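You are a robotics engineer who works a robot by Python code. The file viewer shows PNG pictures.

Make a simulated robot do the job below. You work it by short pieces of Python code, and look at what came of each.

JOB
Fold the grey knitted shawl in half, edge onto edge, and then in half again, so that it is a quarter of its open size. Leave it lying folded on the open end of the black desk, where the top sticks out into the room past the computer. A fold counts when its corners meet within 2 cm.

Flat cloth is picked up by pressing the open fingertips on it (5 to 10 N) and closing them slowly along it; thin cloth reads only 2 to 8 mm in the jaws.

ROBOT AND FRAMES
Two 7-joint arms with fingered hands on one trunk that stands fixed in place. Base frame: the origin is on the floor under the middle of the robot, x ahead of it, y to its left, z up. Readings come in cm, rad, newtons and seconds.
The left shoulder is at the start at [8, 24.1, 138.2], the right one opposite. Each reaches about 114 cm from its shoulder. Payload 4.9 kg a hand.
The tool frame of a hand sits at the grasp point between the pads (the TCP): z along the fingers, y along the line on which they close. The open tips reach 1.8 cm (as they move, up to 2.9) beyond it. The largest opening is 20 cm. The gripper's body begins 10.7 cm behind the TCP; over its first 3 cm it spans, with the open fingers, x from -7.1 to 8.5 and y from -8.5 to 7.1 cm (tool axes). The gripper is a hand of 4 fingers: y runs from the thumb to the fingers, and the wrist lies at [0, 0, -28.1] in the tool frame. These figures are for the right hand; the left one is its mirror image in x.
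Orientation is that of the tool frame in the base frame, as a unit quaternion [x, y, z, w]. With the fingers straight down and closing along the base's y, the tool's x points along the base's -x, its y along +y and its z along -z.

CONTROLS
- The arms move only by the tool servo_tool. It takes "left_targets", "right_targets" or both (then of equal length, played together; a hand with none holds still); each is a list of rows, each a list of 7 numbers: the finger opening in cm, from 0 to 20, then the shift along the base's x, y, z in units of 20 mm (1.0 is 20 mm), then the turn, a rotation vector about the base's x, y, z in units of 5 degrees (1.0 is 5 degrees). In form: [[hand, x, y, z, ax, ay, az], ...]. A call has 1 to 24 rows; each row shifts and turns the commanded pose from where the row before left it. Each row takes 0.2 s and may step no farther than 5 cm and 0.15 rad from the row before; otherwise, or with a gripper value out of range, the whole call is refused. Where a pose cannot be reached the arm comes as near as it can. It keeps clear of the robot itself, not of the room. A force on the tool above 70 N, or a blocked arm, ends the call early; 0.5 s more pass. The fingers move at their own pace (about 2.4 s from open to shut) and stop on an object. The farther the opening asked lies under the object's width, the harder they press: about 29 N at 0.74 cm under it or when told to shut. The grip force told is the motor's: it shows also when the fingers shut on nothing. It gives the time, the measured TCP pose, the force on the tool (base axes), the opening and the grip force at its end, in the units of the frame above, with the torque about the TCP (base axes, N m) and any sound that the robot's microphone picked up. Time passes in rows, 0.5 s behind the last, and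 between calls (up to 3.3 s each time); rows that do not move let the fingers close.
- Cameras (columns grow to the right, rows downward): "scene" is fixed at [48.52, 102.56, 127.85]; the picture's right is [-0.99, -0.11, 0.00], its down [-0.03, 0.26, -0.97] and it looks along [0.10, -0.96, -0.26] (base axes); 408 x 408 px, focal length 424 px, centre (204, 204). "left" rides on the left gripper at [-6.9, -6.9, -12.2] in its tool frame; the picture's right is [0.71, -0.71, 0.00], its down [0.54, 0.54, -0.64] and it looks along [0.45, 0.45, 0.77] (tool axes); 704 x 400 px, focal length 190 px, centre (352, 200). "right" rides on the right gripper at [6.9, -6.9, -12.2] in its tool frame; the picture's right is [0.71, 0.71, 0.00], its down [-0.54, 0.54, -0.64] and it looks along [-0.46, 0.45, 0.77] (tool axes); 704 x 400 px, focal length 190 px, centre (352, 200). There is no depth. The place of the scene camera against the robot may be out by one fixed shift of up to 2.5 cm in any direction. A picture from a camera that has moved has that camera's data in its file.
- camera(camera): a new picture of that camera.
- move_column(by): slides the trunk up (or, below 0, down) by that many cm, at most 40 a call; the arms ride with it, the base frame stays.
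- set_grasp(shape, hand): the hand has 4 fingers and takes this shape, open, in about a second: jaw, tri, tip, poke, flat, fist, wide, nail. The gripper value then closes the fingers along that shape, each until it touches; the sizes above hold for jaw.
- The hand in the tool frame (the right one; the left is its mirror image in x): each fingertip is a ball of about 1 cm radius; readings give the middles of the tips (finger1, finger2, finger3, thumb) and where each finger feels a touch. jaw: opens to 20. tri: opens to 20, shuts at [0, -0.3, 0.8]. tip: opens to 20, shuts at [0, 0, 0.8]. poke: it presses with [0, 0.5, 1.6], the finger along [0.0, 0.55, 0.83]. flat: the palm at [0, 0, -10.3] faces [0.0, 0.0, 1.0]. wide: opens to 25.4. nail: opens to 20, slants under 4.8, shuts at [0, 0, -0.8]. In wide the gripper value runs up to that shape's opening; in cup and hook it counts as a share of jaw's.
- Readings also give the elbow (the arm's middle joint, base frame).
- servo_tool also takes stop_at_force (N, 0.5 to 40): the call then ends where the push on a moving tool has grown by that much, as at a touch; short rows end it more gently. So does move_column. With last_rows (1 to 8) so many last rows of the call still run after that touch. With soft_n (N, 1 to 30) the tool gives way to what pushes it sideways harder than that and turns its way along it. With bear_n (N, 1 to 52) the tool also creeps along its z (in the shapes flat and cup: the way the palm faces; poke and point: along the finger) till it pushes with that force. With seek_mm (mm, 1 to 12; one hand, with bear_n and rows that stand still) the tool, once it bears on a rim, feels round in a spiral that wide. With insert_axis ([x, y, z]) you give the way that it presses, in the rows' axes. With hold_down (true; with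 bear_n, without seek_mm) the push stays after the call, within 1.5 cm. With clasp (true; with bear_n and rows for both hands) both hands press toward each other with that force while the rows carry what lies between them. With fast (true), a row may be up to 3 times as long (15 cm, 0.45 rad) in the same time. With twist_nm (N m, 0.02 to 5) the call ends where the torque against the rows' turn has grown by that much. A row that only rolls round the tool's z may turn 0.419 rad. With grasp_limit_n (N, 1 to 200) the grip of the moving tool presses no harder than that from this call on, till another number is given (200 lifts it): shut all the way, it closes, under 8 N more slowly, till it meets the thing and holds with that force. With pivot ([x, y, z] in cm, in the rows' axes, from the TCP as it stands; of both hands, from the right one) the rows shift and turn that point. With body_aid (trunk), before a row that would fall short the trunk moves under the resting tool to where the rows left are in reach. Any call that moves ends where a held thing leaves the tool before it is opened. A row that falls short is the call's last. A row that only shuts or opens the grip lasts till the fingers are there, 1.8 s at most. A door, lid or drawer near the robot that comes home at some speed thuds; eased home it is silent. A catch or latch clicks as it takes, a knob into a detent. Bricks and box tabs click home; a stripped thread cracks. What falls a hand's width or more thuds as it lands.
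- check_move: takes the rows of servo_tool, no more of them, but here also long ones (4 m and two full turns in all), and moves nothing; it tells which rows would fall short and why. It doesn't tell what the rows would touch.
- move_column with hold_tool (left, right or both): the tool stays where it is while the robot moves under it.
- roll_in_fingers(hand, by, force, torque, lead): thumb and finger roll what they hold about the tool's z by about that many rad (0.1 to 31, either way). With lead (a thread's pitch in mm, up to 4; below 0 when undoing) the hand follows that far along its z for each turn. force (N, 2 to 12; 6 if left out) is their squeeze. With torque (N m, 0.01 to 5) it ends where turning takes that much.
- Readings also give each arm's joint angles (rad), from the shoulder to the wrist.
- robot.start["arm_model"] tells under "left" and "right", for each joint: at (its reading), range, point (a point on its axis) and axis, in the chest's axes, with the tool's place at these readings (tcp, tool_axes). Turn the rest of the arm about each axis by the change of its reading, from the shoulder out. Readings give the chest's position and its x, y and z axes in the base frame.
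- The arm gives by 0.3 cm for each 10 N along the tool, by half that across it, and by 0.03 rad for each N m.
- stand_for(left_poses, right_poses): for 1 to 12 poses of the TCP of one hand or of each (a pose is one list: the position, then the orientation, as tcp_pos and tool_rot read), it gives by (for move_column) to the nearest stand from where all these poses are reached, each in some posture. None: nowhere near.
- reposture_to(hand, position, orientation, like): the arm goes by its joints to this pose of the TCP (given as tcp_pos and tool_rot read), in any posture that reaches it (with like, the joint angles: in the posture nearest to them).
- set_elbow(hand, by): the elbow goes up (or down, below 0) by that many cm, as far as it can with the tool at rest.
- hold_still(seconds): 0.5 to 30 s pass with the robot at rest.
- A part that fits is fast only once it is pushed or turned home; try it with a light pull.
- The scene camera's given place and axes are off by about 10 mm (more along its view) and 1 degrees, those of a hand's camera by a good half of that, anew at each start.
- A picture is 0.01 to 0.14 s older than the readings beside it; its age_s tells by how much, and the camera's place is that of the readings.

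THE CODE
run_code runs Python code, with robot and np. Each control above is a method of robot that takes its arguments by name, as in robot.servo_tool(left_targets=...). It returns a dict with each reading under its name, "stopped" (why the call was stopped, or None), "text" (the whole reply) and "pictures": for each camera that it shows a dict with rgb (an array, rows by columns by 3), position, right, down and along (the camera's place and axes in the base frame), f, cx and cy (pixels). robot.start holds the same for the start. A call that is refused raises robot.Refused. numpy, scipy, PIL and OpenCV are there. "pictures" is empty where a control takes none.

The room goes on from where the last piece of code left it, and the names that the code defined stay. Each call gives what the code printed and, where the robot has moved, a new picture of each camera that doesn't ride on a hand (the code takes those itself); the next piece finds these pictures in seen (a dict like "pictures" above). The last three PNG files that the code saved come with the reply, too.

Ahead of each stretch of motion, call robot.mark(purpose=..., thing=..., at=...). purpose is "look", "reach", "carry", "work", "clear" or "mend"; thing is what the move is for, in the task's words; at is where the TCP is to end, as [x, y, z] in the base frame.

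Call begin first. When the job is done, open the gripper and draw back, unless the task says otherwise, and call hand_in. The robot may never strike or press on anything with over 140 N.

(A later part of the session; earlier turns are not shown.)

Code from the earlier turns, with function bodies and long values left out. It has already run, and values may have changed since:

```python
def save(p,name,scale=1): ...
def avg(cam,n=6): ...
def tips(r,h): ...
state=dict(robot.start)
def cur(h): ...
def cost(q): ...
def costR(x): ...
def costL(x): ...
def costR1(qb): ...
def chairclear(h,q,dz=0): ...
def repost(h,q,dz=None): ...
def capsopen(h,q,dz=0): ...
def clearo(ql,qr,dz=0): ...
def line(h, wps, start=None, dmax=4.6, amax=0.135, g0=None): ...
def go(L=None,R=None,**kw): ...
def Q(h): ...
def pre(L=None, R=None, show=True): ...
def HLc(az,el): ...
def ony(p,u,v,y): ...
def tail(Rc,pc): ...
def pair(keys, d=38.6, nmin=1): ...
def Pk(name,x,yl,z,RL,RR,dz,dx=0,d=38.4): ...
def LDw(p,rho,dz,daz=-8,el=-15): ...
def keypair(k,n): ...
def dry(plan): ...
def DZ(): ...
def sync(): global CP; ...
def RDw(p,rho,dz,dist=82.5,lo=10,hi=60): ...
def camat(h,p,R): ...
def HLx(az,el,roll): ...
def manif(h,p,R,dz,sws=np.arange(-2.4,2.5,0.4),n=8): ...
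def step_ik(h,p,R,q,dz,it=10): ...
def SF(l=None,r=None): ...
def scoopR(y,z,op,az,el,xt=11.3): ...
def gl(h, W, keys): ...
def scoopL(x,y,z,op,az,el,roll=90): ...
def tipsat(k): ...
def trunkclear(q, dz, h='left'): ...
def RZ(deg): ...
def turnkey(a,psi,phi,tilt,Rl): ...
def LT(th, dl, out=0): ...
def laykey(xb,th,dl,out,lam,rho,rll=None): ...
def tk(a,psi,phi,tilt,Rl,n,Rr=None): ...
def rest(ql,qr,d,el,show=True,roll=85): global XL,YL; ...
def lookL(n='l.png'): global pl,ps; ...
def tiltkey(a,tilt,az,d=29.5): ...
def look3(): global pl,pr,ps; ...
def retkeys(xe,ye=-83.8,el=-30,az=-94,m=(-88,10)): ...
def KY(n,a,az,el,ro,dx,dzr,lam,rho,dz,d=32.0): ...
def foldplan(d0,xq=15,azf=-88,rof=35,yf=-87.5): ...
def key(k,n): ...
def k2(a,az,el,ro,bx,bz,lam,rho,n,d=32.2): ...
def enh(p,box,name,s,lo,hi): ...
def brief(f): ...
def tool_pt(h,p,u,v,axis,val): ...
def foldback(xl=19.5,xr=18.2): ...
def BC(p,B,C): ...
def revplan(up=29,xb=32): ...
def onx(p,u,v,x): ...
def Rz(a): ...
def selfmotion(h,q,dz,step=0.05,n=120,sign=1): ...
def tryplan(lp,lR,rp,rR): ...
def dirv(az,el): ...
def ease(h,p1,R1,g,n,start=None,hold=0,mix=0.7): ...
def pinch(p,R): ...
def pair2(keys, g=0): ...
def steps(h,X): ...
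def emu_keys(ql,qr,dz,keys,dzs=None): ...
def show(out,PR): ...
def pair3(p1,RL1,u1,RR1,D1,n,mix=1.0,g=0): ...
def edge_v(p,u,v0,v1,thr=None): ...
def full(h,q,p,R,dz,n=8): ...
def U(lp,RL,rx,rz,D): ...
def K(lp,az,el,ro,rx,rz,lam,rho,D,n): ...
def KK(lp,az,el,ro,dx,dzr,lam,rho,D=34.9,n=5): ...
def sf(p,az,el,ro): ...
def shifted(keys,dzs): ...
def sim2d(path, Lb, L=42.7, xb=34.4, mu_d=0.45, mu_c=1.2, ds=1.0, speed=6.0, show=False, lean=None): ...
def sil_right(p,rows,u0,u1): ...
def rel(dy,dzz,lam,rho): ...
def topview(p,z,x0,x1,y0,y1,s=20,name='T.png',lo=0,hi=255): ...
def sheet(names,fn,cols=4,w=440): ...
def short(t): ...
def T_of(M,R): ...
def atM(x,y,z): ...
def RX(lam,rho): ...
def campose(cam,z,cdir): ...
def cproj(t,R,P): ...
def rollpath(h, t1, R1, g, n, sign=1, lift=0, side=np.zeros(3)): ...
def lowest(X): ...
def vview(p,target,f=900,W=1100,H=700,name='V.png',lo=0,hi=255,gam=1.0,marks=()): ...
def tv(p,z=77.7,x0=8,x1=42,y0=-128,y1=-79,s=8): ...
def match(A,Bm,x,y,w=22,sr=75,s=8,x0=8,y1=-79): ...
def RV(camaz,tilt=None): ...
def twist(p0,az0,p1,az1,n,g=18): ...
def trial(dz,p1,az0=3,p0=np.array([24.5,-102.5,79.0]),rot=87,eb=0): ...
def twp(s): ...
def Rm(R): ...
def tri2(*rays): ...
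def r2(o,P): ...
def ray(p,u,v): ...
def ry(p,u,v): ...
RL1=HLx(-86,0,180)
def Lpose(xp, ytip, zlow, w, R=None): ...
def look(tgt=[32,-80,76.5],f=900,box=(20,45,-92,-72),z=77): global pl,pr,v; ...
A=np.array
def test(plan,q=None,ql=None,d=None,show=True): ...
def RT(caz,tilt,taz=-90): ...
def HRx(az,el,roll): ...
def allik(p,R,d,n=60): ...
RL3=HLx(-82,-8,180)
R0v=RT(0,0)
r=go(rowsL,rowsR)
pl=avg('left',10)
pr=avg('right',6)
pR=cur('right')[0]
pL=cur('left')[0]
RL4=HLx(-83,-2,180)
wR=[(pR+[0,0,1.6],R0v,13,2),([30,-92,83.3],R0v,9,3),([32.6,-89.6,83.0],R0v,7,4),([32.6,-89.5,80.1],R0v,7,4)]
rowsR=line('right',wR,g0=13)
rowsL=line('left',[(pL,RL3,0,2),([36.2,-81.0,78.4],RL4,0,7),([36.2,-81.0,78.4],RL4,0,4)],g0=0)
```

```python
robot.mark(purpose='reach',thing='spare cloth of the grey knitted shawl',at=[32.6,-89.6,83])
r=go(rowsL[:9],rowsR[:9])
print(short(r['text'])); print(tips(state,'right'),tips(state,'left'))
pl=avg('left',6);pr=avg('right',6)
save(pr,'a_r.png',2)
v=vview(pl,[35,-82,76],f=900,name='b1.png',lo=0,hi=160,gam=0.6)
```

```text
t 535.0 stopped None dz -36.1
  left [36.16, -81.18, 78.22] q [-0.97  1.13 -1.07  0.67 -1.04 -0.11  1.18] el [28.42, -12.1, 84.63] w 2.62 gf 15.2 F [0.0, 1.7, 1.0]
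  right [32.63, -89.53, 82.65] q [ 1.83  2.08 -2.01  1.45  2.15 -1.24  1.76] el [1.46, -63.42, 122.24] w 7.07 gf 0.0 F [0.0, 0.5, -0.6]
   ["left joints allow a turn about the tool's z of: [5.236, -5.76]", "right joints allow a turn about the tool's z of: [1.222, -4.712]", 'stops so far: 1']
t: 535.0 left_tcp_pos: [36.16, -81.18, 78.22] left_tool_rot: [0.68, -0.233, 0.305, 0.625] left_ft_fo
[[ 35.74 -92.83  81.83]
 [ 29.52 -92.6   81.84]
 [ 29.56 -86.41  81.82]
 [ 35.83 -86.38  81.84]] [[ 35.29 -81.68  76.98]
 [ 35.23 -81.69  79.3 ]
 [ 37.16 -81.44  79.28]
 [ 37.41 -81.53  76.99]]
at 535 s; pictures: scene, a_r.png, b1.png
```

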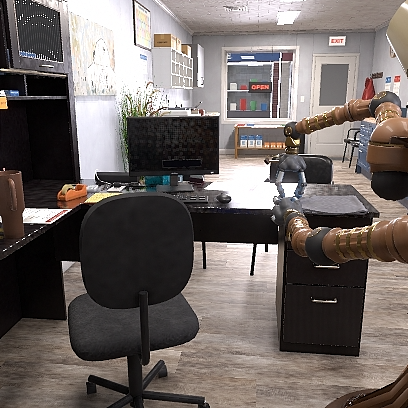

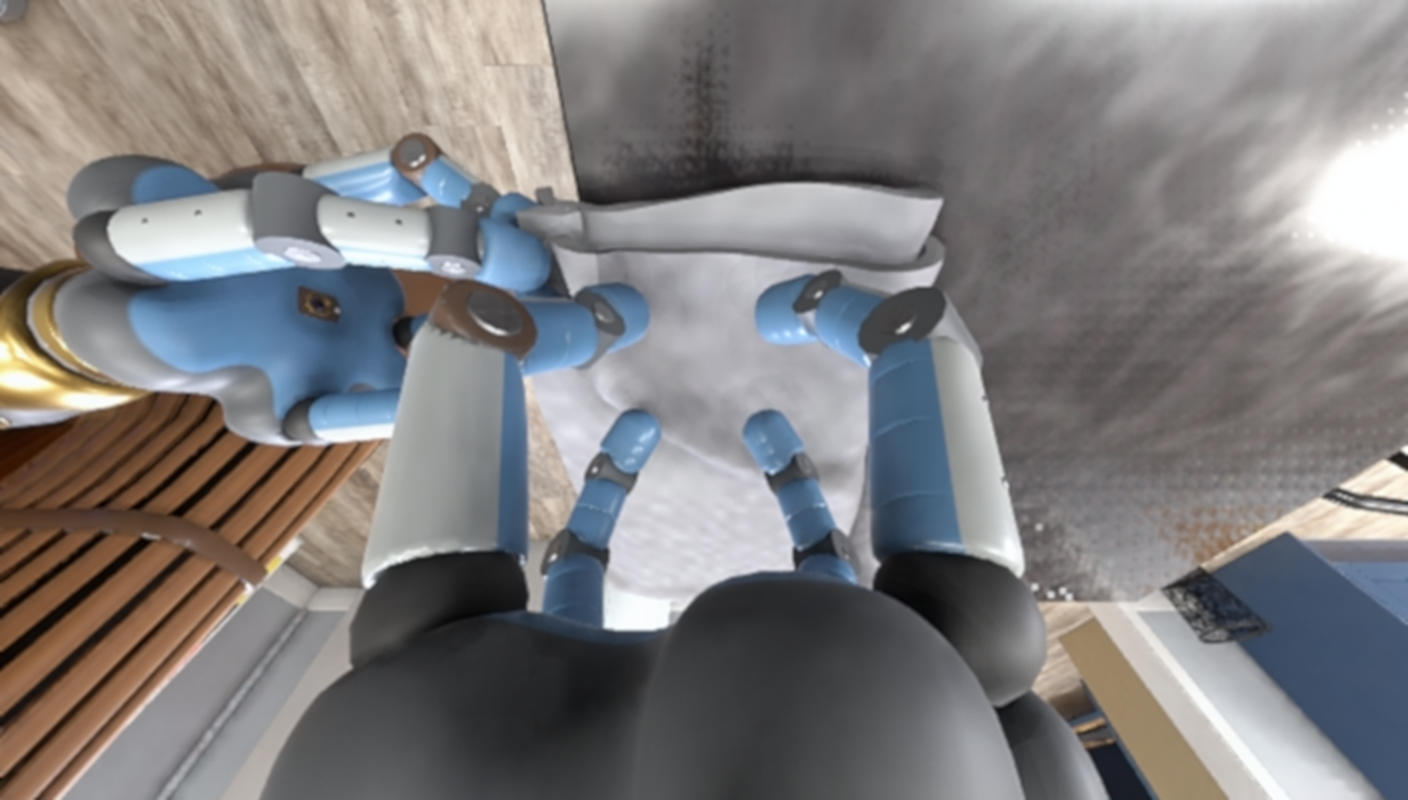

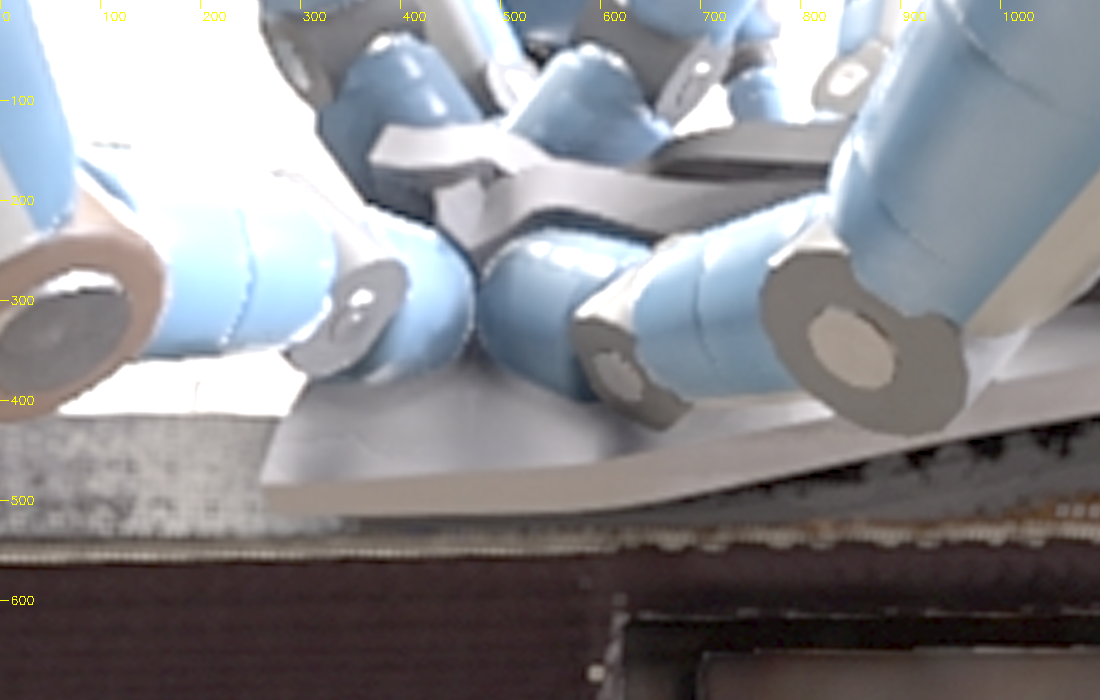

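```python
pr=avg('right',10)
enh(pr,(235,70,485,200),'b1.png',5,60,240)
v2=vview(pr,[37,-83,77],f=1200,name='b2.png',lo=40,hi=240)
print(pr['position'])
```

```text
[ 42.29 -89.57  95.02]
at 535 s; pictures: b1.png, b2.png
```

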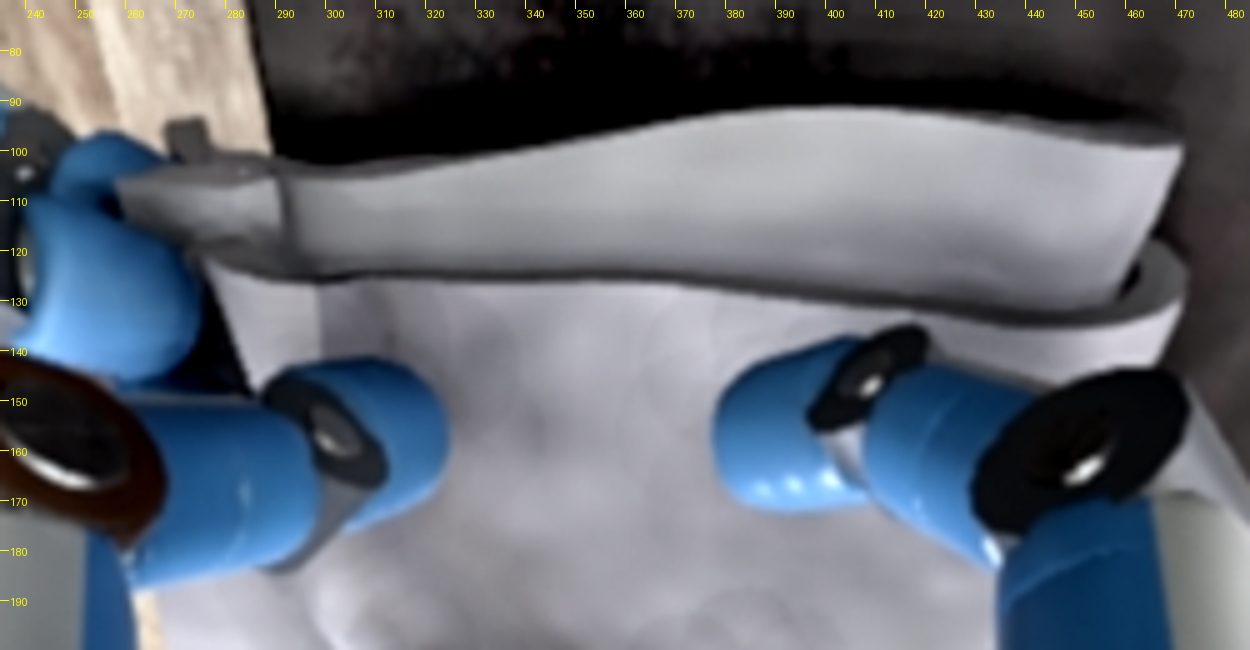

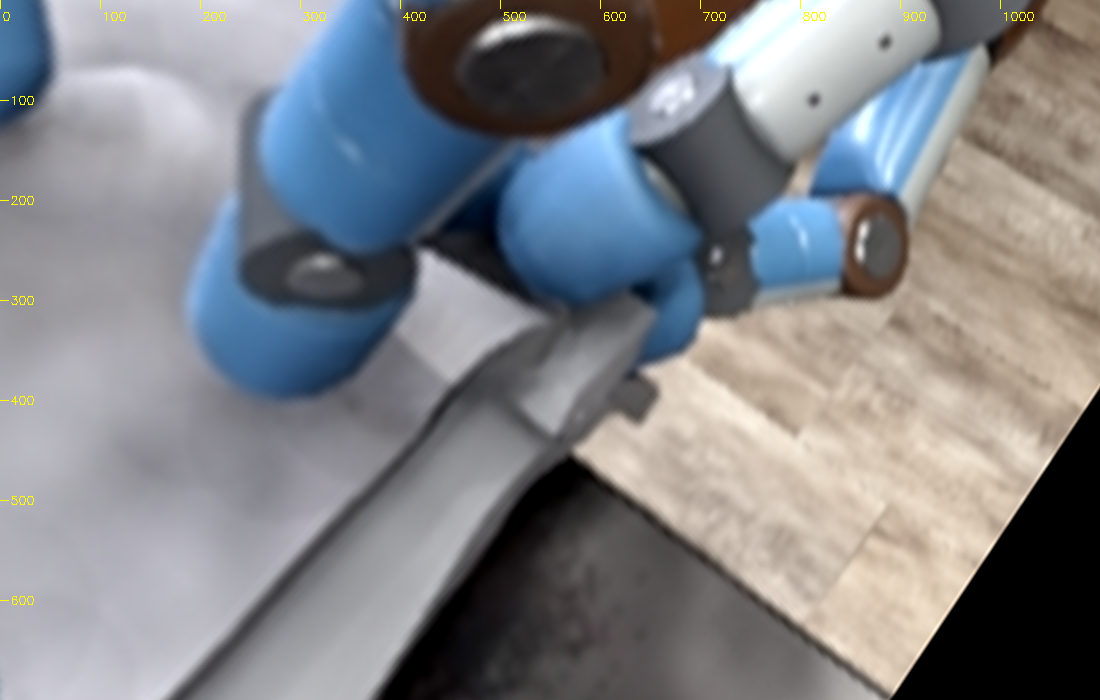

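```python
rowsR=line('right',[([32.6,-89.5,80.6],R0v,7,3),([32.6,-89.5,79.3],R0v,7,4)],g0=7)
robot.mark(purpose='mend',thing='spare cloth of the grey knitted shawl',at=[32.6,-92.5,79.6])
r=go(None,rowsR,stop_at_force=1.5)
print(short(r['text'])); 
pR=cur('right')[0];print(pR)
pr0=avg('right',6)
rowsR=line('right',[(pR+[0,-3,0],R0v,7,6),(pR+[0,-3,0],R0v,7,2)],g0=7)
r=go(None,rowsR)
print(short(r['text'])); 
pr=avg('right',6);pl=avg('left',6)
topview(pr0,77,28,46,-104,-76,36,'b1.png',40,240)
topview(pr,77,28,46,-104,-76,36,'b2.png',40,240)
v=vview(pl,[35,-82,76],f=900,name='b3.png',lo=0,hi=160,gam=0.6)
```

```text
t 537.6 stopped stopped in row 7 (right hand): the force on the tool changed by as much as was asked; the commanded pose now lies on the row's line, as far along as the tool got dz -36.1
  left [36.07, -81.15, 78.28] q [-0.97  1.13 -1.07  0.67 -1.04 -0.11  1.18] el [28.42, -12.1, 84.63] w 2.62 gf 14.7 F [-0.5, 0.3, 1.2]
  right [32.62, -89.55, 79.49] q [ 1.83  2.03 -2.03  1.46  2.12 -1.22  1.78] el [1.47, -64.53, 120.44] w 7.07 gf 0.1 F [-0.7, 0.8, 2.2]
   ["right joints allow a turn about the tool's z of: [1.222, -4.712]", 'stops so far: 1', "stopped in row 7 (right hand): the force on the tool changed by as much as was asked; the commanded pose now lies on the row's line, as far along as the tool got"]
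t: 537.6 left_tcp_pos: [36.07, -81.15, 78.28] left_tool_rot: [0.68, -0.232, 0.305, 0.625] left_ft_fo
[ 32.62 -89.55  79.49]
t 539.4 stopped None dz -36.1
  left [36.07, -81.16, 78.31] q [-0.97  1.13 -1.07  0.67 -1.04 -0.11  1.18] el [27.92, -11.99, 85.08] w 2.62 gf 15.0 F [-0.6, 0.0, 0.0]
  right [32.53, -92.41, 79.58] q [ 1.8   1.99 -2.03  1.35  2.11 -1.26  1.72] el [2.37, -65.66, 118.52] w 7.1 gf 0.0 F [-0.8, 0.8, 1.5]
   ["right joints allow a turn about the tool's z of: [1.396, -4.712]", 'stops so far: 1']
t: 539.4 left_tcp_pos: [36.07, -81.16, 78.31] left_tool_rot: [0.68, -0.232, 0.305, 0.625] left_ft_fo
at 539 s; pictures: scene, b1.png, b2.png, b3.png
```

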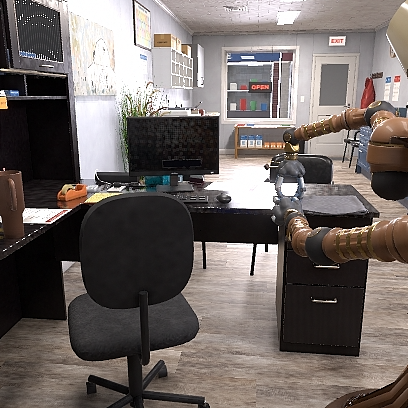

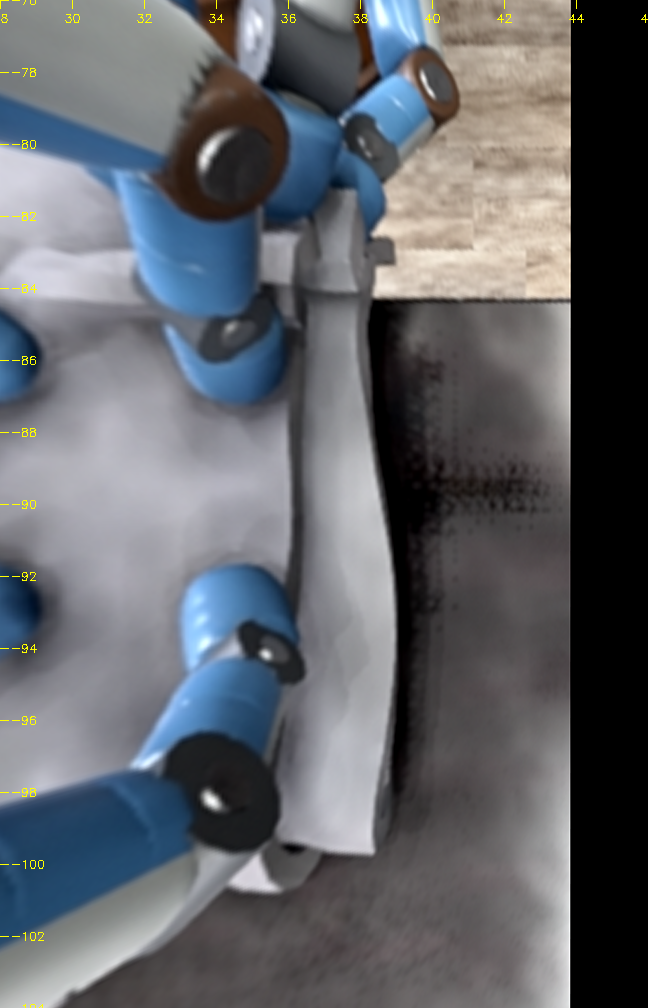

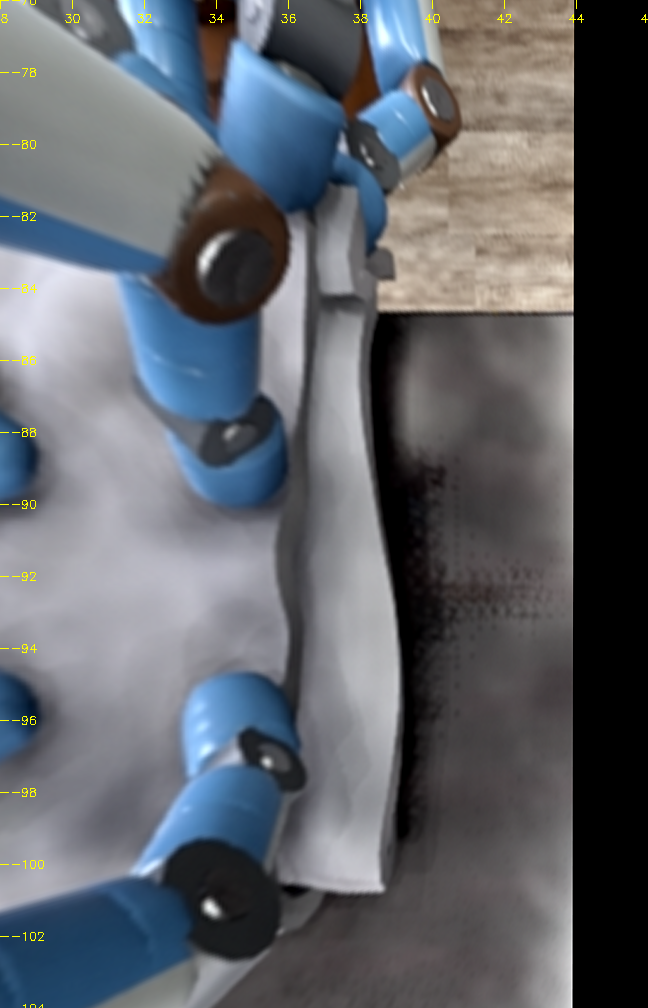

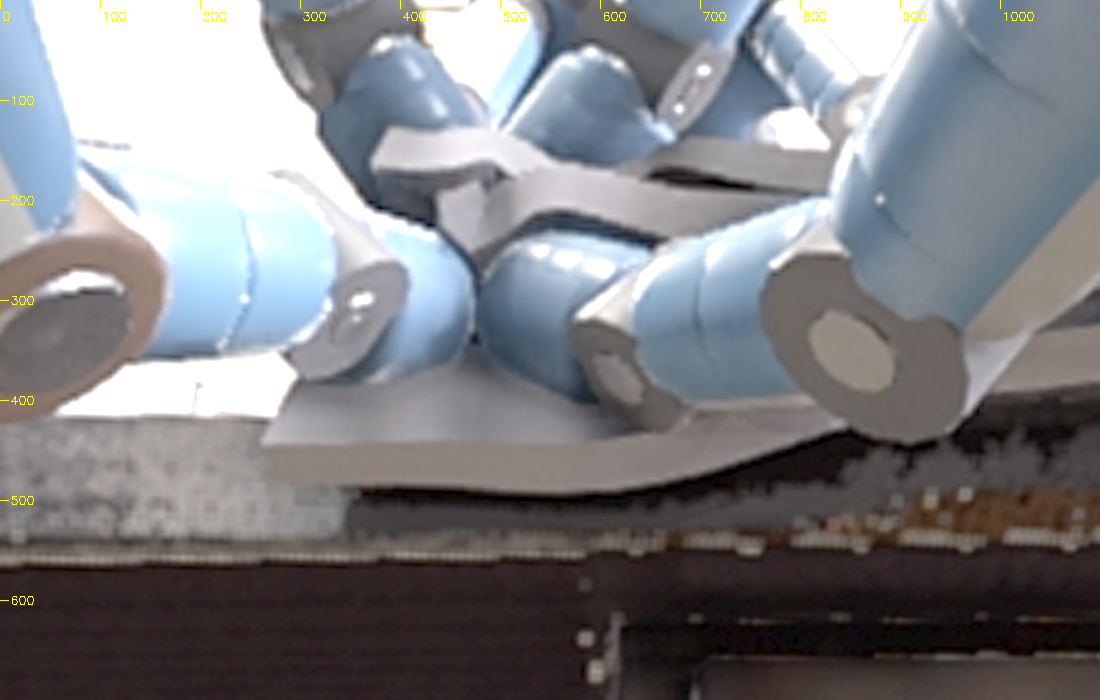

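```python
pR=cur('right')[0]
rowsR=line('right',[([32.5,-94,79.7],R0v,7,2),([32.3,-102.6,79.7],R0v,7,10),([32.3,-103.8,80.6],R0v,7,2),([32.5,-103,83.5],R0v,7,2),([32.5,-97,86],R0v,7,4),([32.5,-91,86],R0v,7,4)],g0=7)
pre(None,rowsR)
robot.mark(purpose='mend',thing='spare cloth of the grey knitted shawl',at=[32.5,-91,86])
r=go(None,rowsR)
print(short(r['text'])); 
pr=avg('right',6);pl=avg('left',6)
save(pr,'b1.png',2)
topview(pr,77,20,46,-106,-76,34,'b2.png',40,240)
v=vview(pl,[35,-82,76],f=900,name='b3.png',lo=0,hi=160,gam=0.6)
```

```text
left 24 [-0.97  1.13 -1.07  0.67 -1.04 -0.11  1.18] e0.00 (0.63, 4) [ 28. -13.  84.]
right 24 [ 1.82  2.08 -1.98  1.37  2.17 -1.33  1.72] e0.05 (0.05, 1) [  2. -64. 122.]
clear (np.float64(5.6), 'fing', 'fing') | every row is in reach
t 544.7 stopped None dz -36.1
  left [36.04, -81.17, 78.28] q [-0.97  1.13 -1.07  0.67 -1.04 -0.11  1.18] el [28.35, -12.06, 84.56] w 2.62 gf 15.2 F [-0.3, -0.3, 0.3]
  right [32.45, -90.98, 85.96] q [ 1.83  2.08 -1.96  1.38  2.15 -1.32  1.73] el [1.26, -63.8, 121.98] w 7.1 gf 0.0 F [0.1, 0.8, 0.8]
   ["right joints allow a turn about the tool's z of: [1.222, -4.712]", 'stops so far: 1']
t: 544.7 left_tcp_pos: [36.04, -81.17, 78.28] left_tool_rot: [0.68, -0.232, 0.305, 0.625] left_ft_fo
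at 545 s; pictures: scene, b1.png, b2.png, b3.png
```

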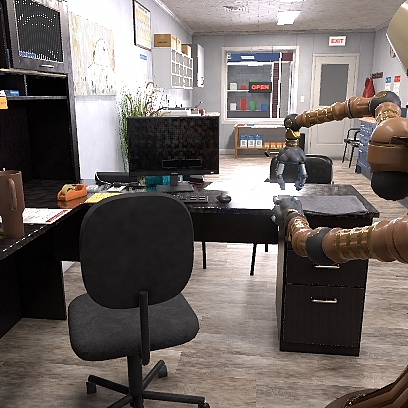

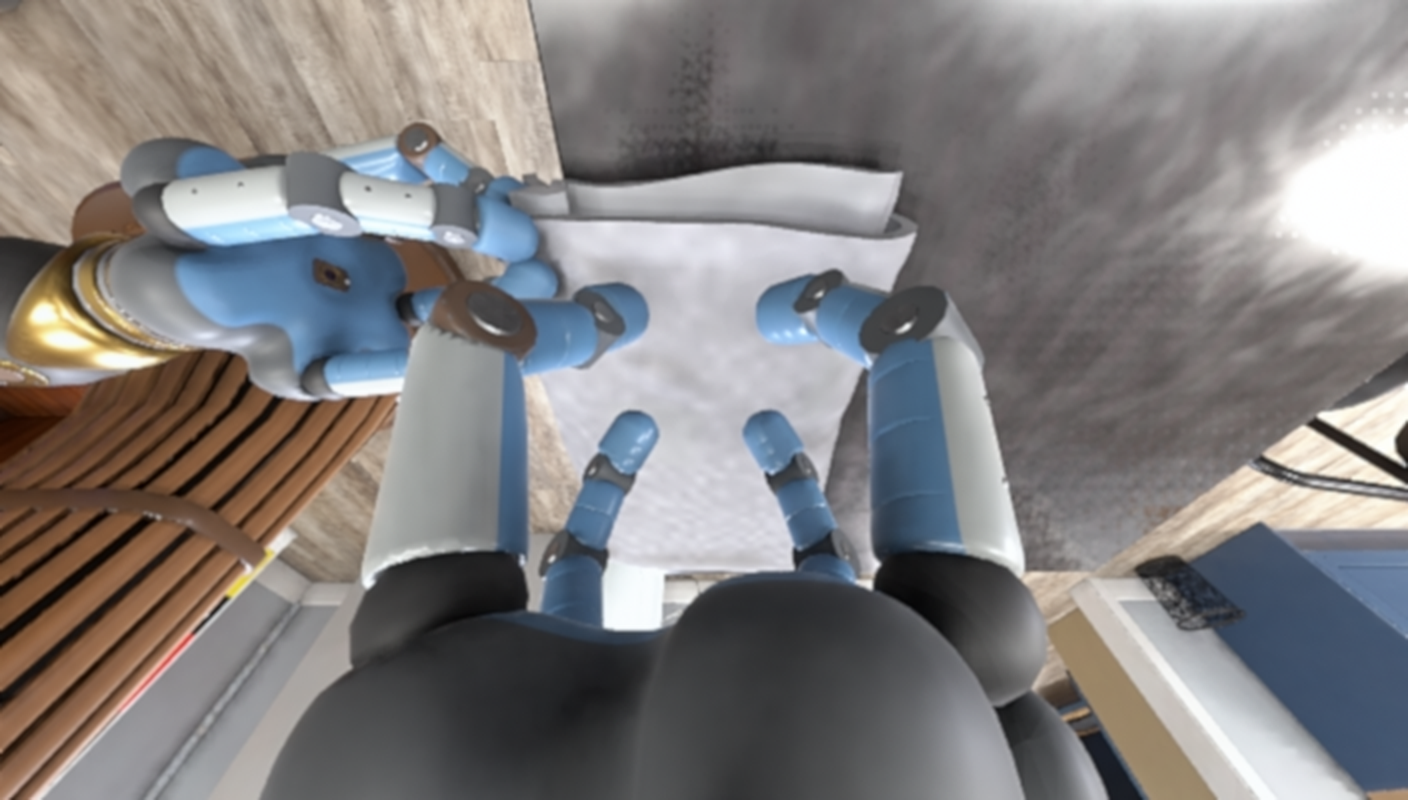

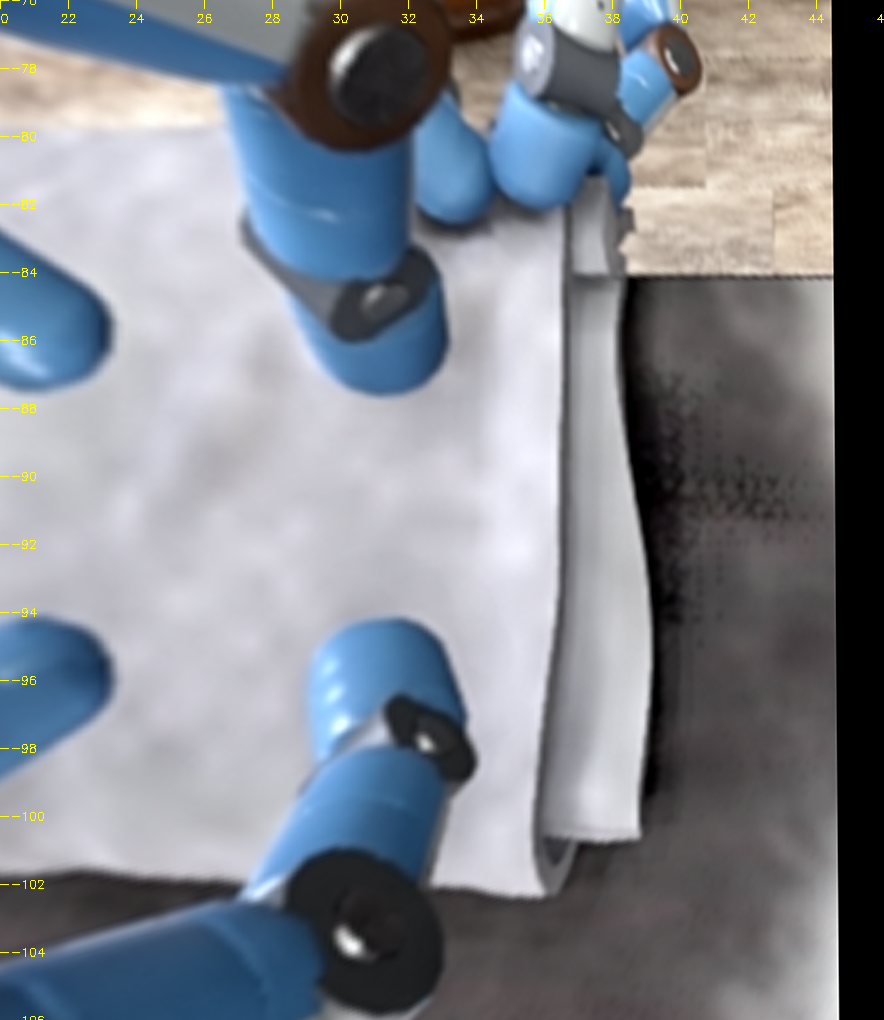

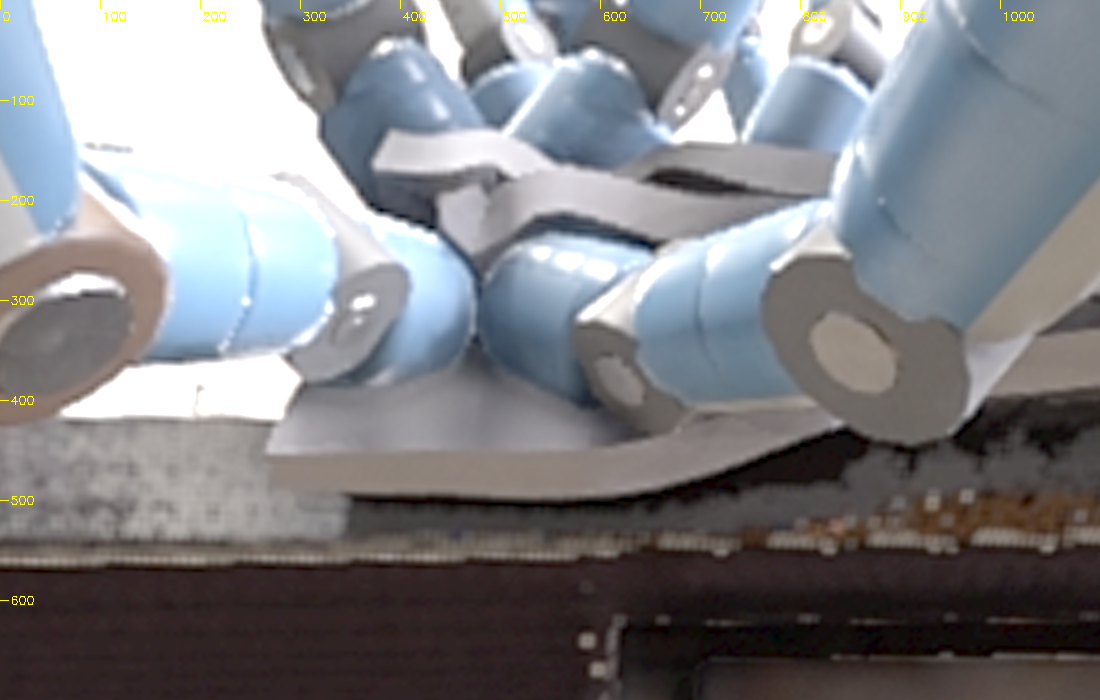

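```python
RL5=HLx(-84,0,180)
rowsL=[(A([36.2,-81.2,79.1]),RL4,0),(A([36.6,-81.3,79.7]),RL5,0),(A([36.9,-81.3,79.7]),RL5,0),(A([36.9,-81.1,79.8]),RL5,4.3),(A([36.8,-80.5,79.9]),RL5,5.2),(A([36.7,-79.7,79.6]),RL5,6.0),(A([36.5,-78.7,78.8]),RL5,6.5),(A([36.2,-77.5,77.5]),RL5,7),(A([35.8,-76.4,76.0]),RL5,7.5)]
pre(rowsL,None)
robot.mark(purpose='clear',thing='upper two corners of the grey knitted shawl',at=[35.8,-76.4,76])
r=go(rowsL,None)
print(short(r['text'])); print(tips(state,'left'))
pr=avg('right',6);pl=avg('left',8)
v2=vview(pr,[37,-81,76],f=1500,name='b1.png',lo=40,hi=240)
topview(pr,76,26,46,-94,-74,44,'b2.png',40,240)
v=vview(pl,[36,-81,76],f=1100,name='b3.png',lo=0,hi=180,gam=0.6)
```

```text
left 9 [-0.78  1.08 -1.29  0.95 -0.9  -0.22  1.14] e0.05 (0.63, 4) [34. -7. 81.]
right 9 [ 1.83  2.08 -1.96  1.38  2.15 -1.32  1.73] e0.00 (0.04, 1) [  1. -64. 122.]
clear (np.float64(5.9), 'fing', 'fing') | every row is in reach
t 547.1 stopped None dz -36.0
  left [35.86, -76.43, 76.03] q [-0.79  1.07 -1.27  0.93 -0.97 -0.22  1.18] el [33.12, -7.16, 82.03] w 7.34 gf 0.2 F [-0.5, -0.6, 0.3]
  right [32.48, -90.98, 85.95] q [ 1.83  2.07 -1.96  1.38  2.15 -1.32  1.73] el [1.33, -63.52, 122.25] w 7.1 gf 0.0 F [0.2, 0.1, 0.5]
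   ["left joints allow a turn about the tool's z of: [5.236, -5.76]", 'stops so far: 1']
t: 547.1 left_tcp_pos: [35.86, -76.43, 76.03] left_tool_rot: [0.665, -0.236, 0.306, 0.639] left_ft_f
[[ 32.62 -77.62  72.72]
 [ 32.58 -77.54  79.34]
 [ 39.23 -76.97  79.4 ]
 [ 39.2  -76.85  72.72]]
at 547 s; pictures: scene, b1.png, b2.png, b3.png
```

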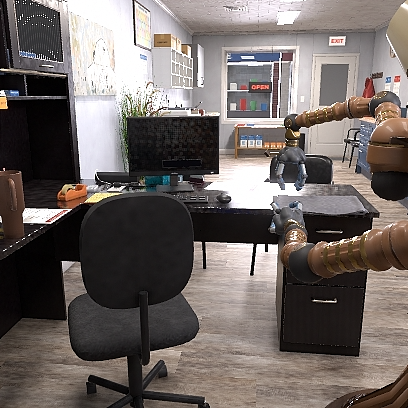

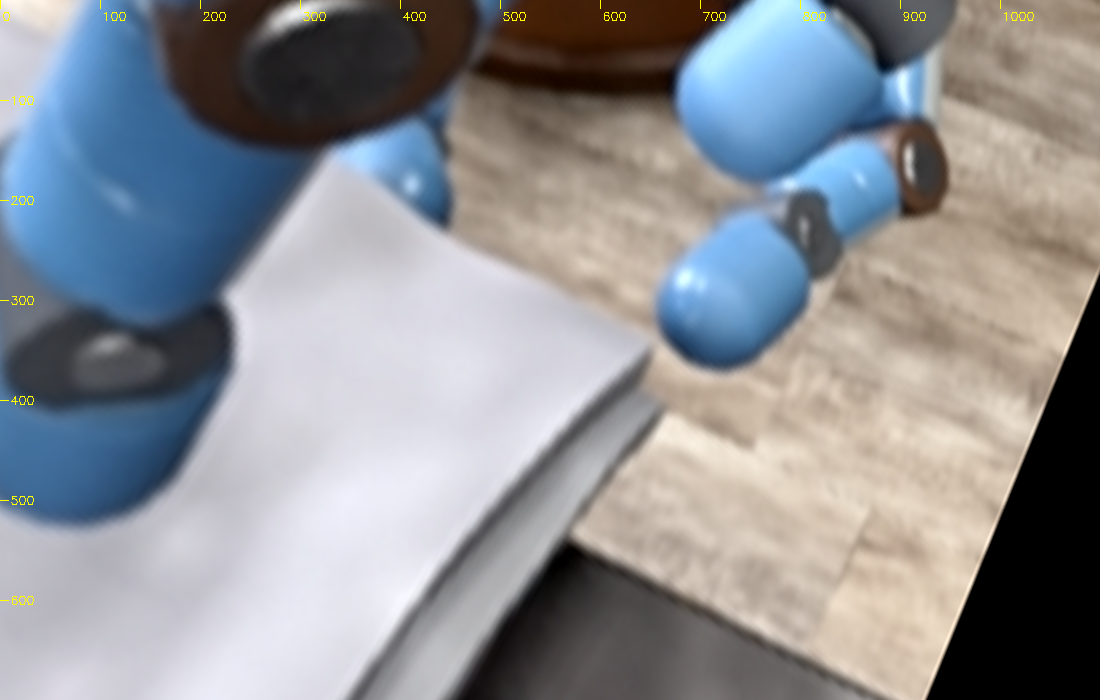

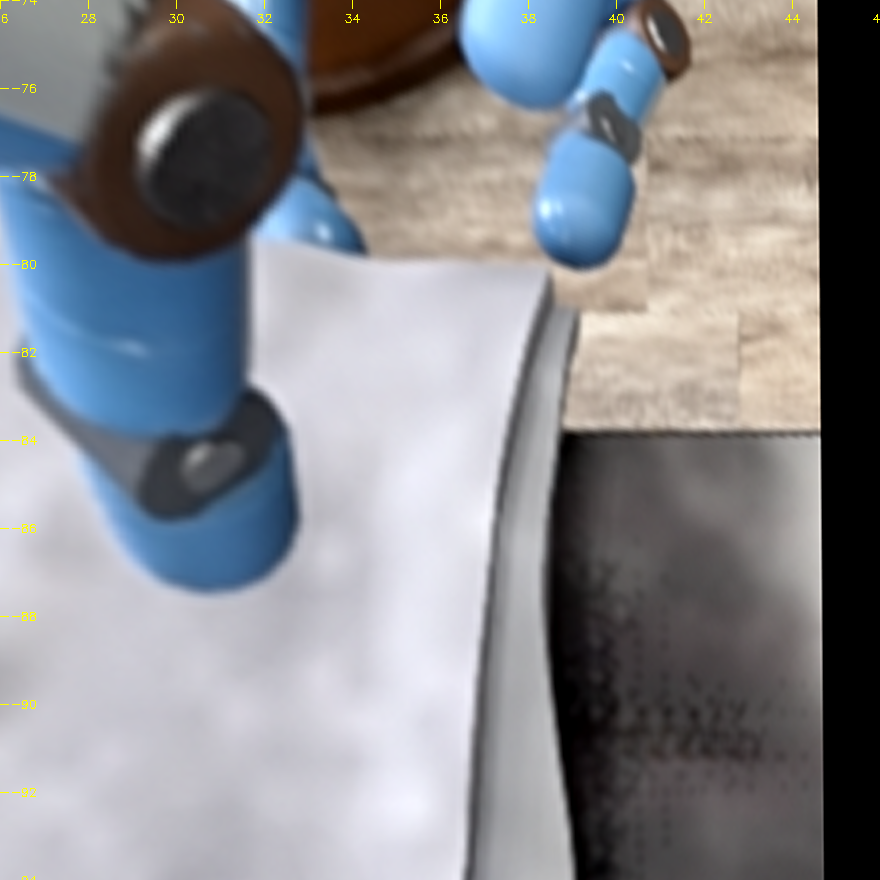

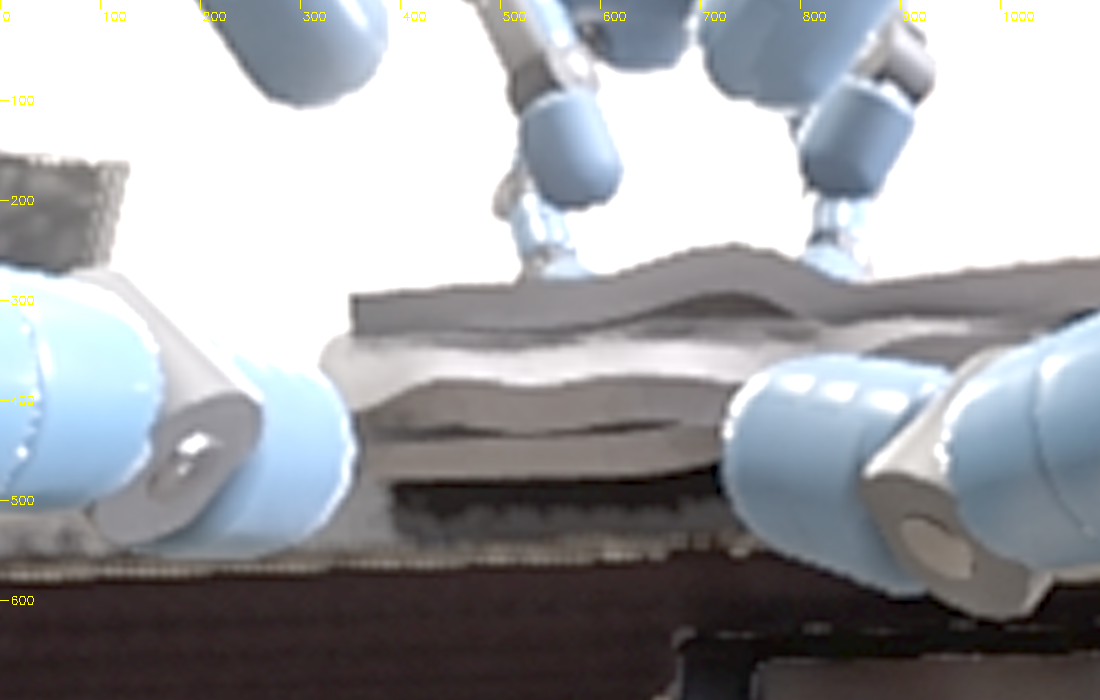

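```python
rowsL=[(A([35.2,-77.3,76.0]),RL1,7.3),(A([34.7,-78.6,76.0]),RL1,7.3),(A([34.6,-79.7,76.0]),RL1,7.3),(A([34.6,-80.2,76.0]),RL1,7.3),
 (A([34.8,-80.25,76.3]),RL1,6.6),(A([35.1,-80.2,76.75]),RL1,5.9),(A([35.4,-80.1,77.15]),RL1,5.2),(A([35.8,-80.1,77.45]),RL1,4.5),(A([36.1,-80.3,77.6]),RL1,3.8),(A([36.1,-80.35,77.6]),RL1,0)]
rowsL+=line('left',[([35.9,-81.2,81.0],RL3,0,5)],start=(rowsL[-1][0],RL1),g0=0)
pre(rowsL,None)
robot.mark(purpose='reach',thing='upper three corners of the grey knitted shawl',at=[35.9,-81.2,81])
r=go(rowsL,None)
print(short(r['text'])); print(tips(state,'left'))
pr=avg('right',6);pl=avg('left',10);print(pl['position'])
v2=vview(pr,[37,-82,77],f=1200,name='b1.png',lo=40,hi=240)
topview(pr,76,26,46,-104,-76,36,'b2.png',40,240)
v=vview(pl,[35,-82,77],f=900,name='b3.png',lo=0,hi=180,gam=0.6)
```

```text
left 15 [-1.22  0.99 -0.14  0.79 -2.7   0.36  2.03] e0.06 (0.16, 5) [ 21. -14.  81.]
right 15 [ 1.83  2.07 -1.96  1.38  2.15 -1.32  1.73] e0.00 (0.04, 1) [  1. -64. 122.]
clear (np.float64(4.9), 'fing', 'fing') | every row is in reach
t 551.5 stopped None dz -35.9
  left [35.97, -81.09, 80.87] q [-0.89  1.43 -1.78  0.79 -0.34 -0.27  1.22] el [32.58, -12.65, 95.12] w 2.96 gf 14.7 F [-0.6, -0.1, 0.2]
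  right [32.5, -90.98, 85.94] q [ 1.83  2.07 -1.96  1.38  2.15 -1.32  1.73] el [1.3, -63.65, 122.46] w 7.1 gf 0.0 F [-0.1, -0.5, -1.2]
   ["left joints allow a turn about the tool's z of: [5.061, -5.236]", 'stops so far: 1']
t: 551.5 left_tcp_pos: [35.97, -81.09, 80.87] left_tool_rot: [0.715, -0.242, 0.293, 0.586] left_ft_f
[[ 35.11 -81.4   79.63]
 [ 35.   -81.84  82.04]
 [ 37.13 -81.5   81.83]
 [ 37.27 -81.23  79.47]]
[ 34.14 -67.73  72.93]
at 552 s; pictures: scene, b1.png, b2.png, b3.png
```

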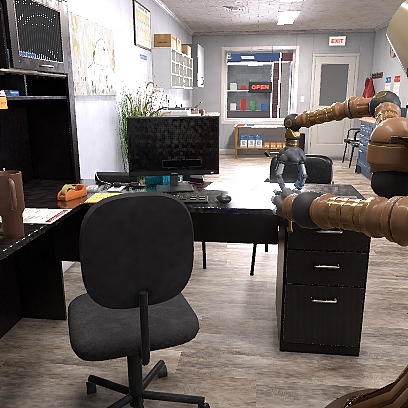

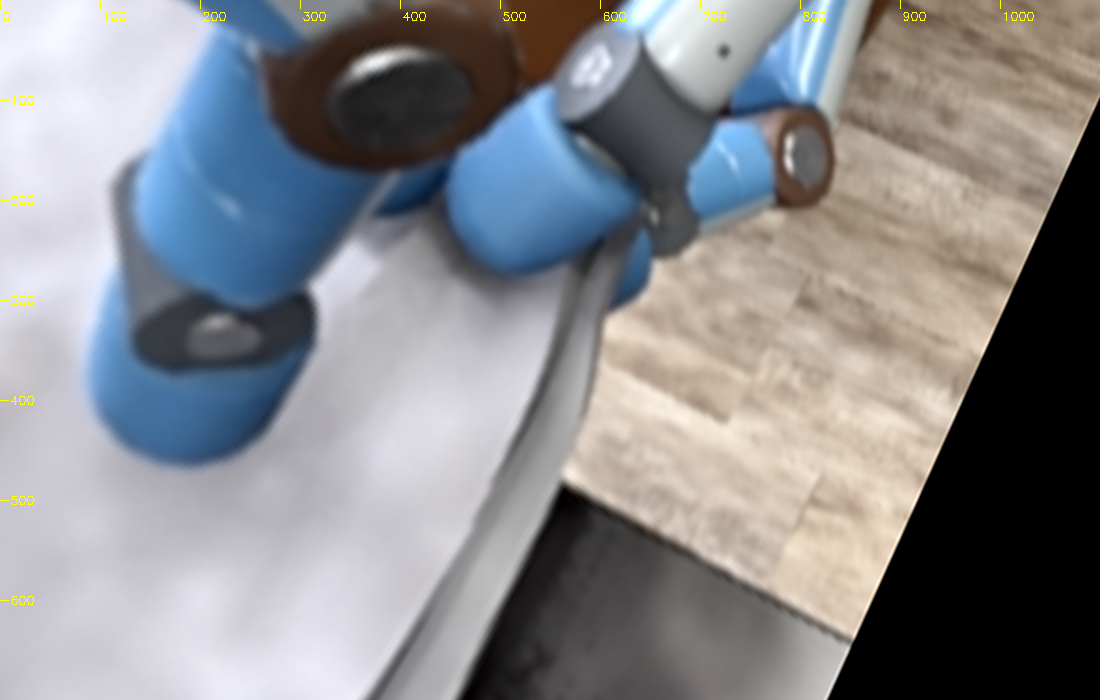

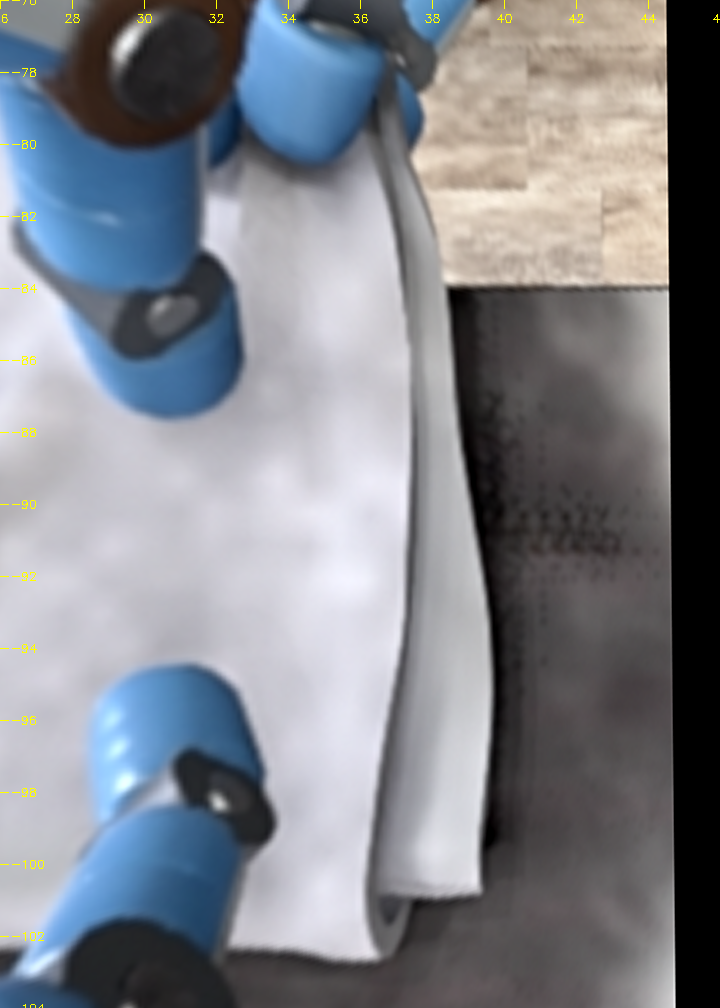

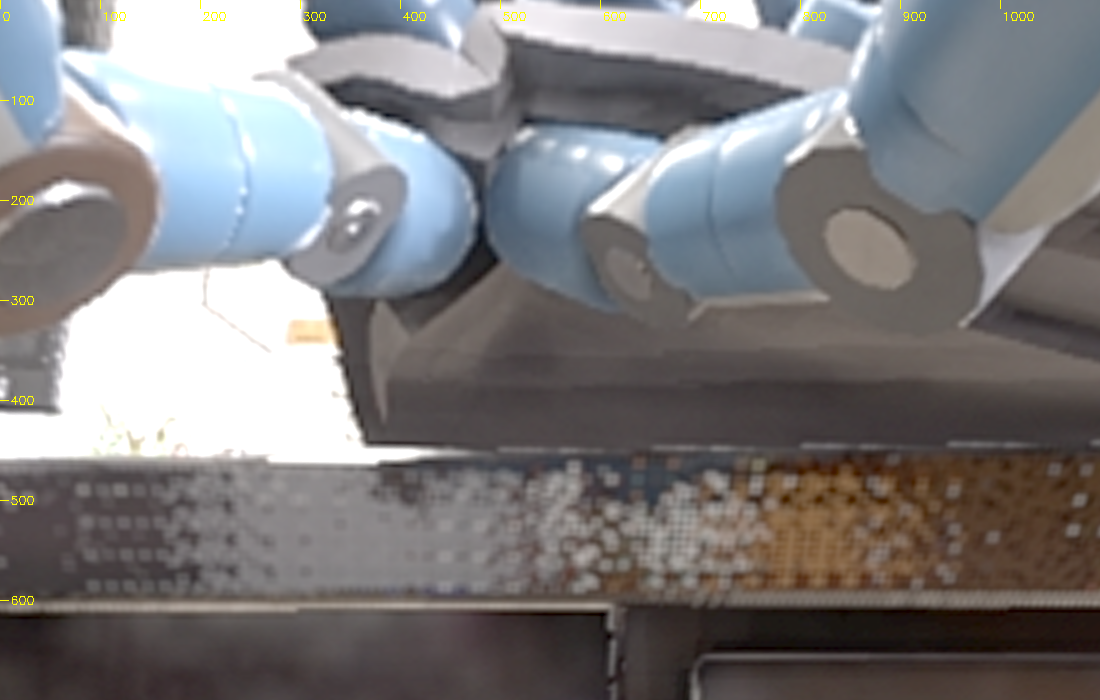

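```python
pl=avg('left',24)
v=vview(pl,[36.5,-82,78.5],f=1500,name='b1.png',lo=10,hi=130,gam=0.8)
v2=vview(pl,[20,-82,77],f=1000,name='b2.png',lo=10,hi=200,gam=0.7)
save(pl,'b3.png',2)
```

```text
at 552 s; pictures: b1.png, b2.png, b3.png
```

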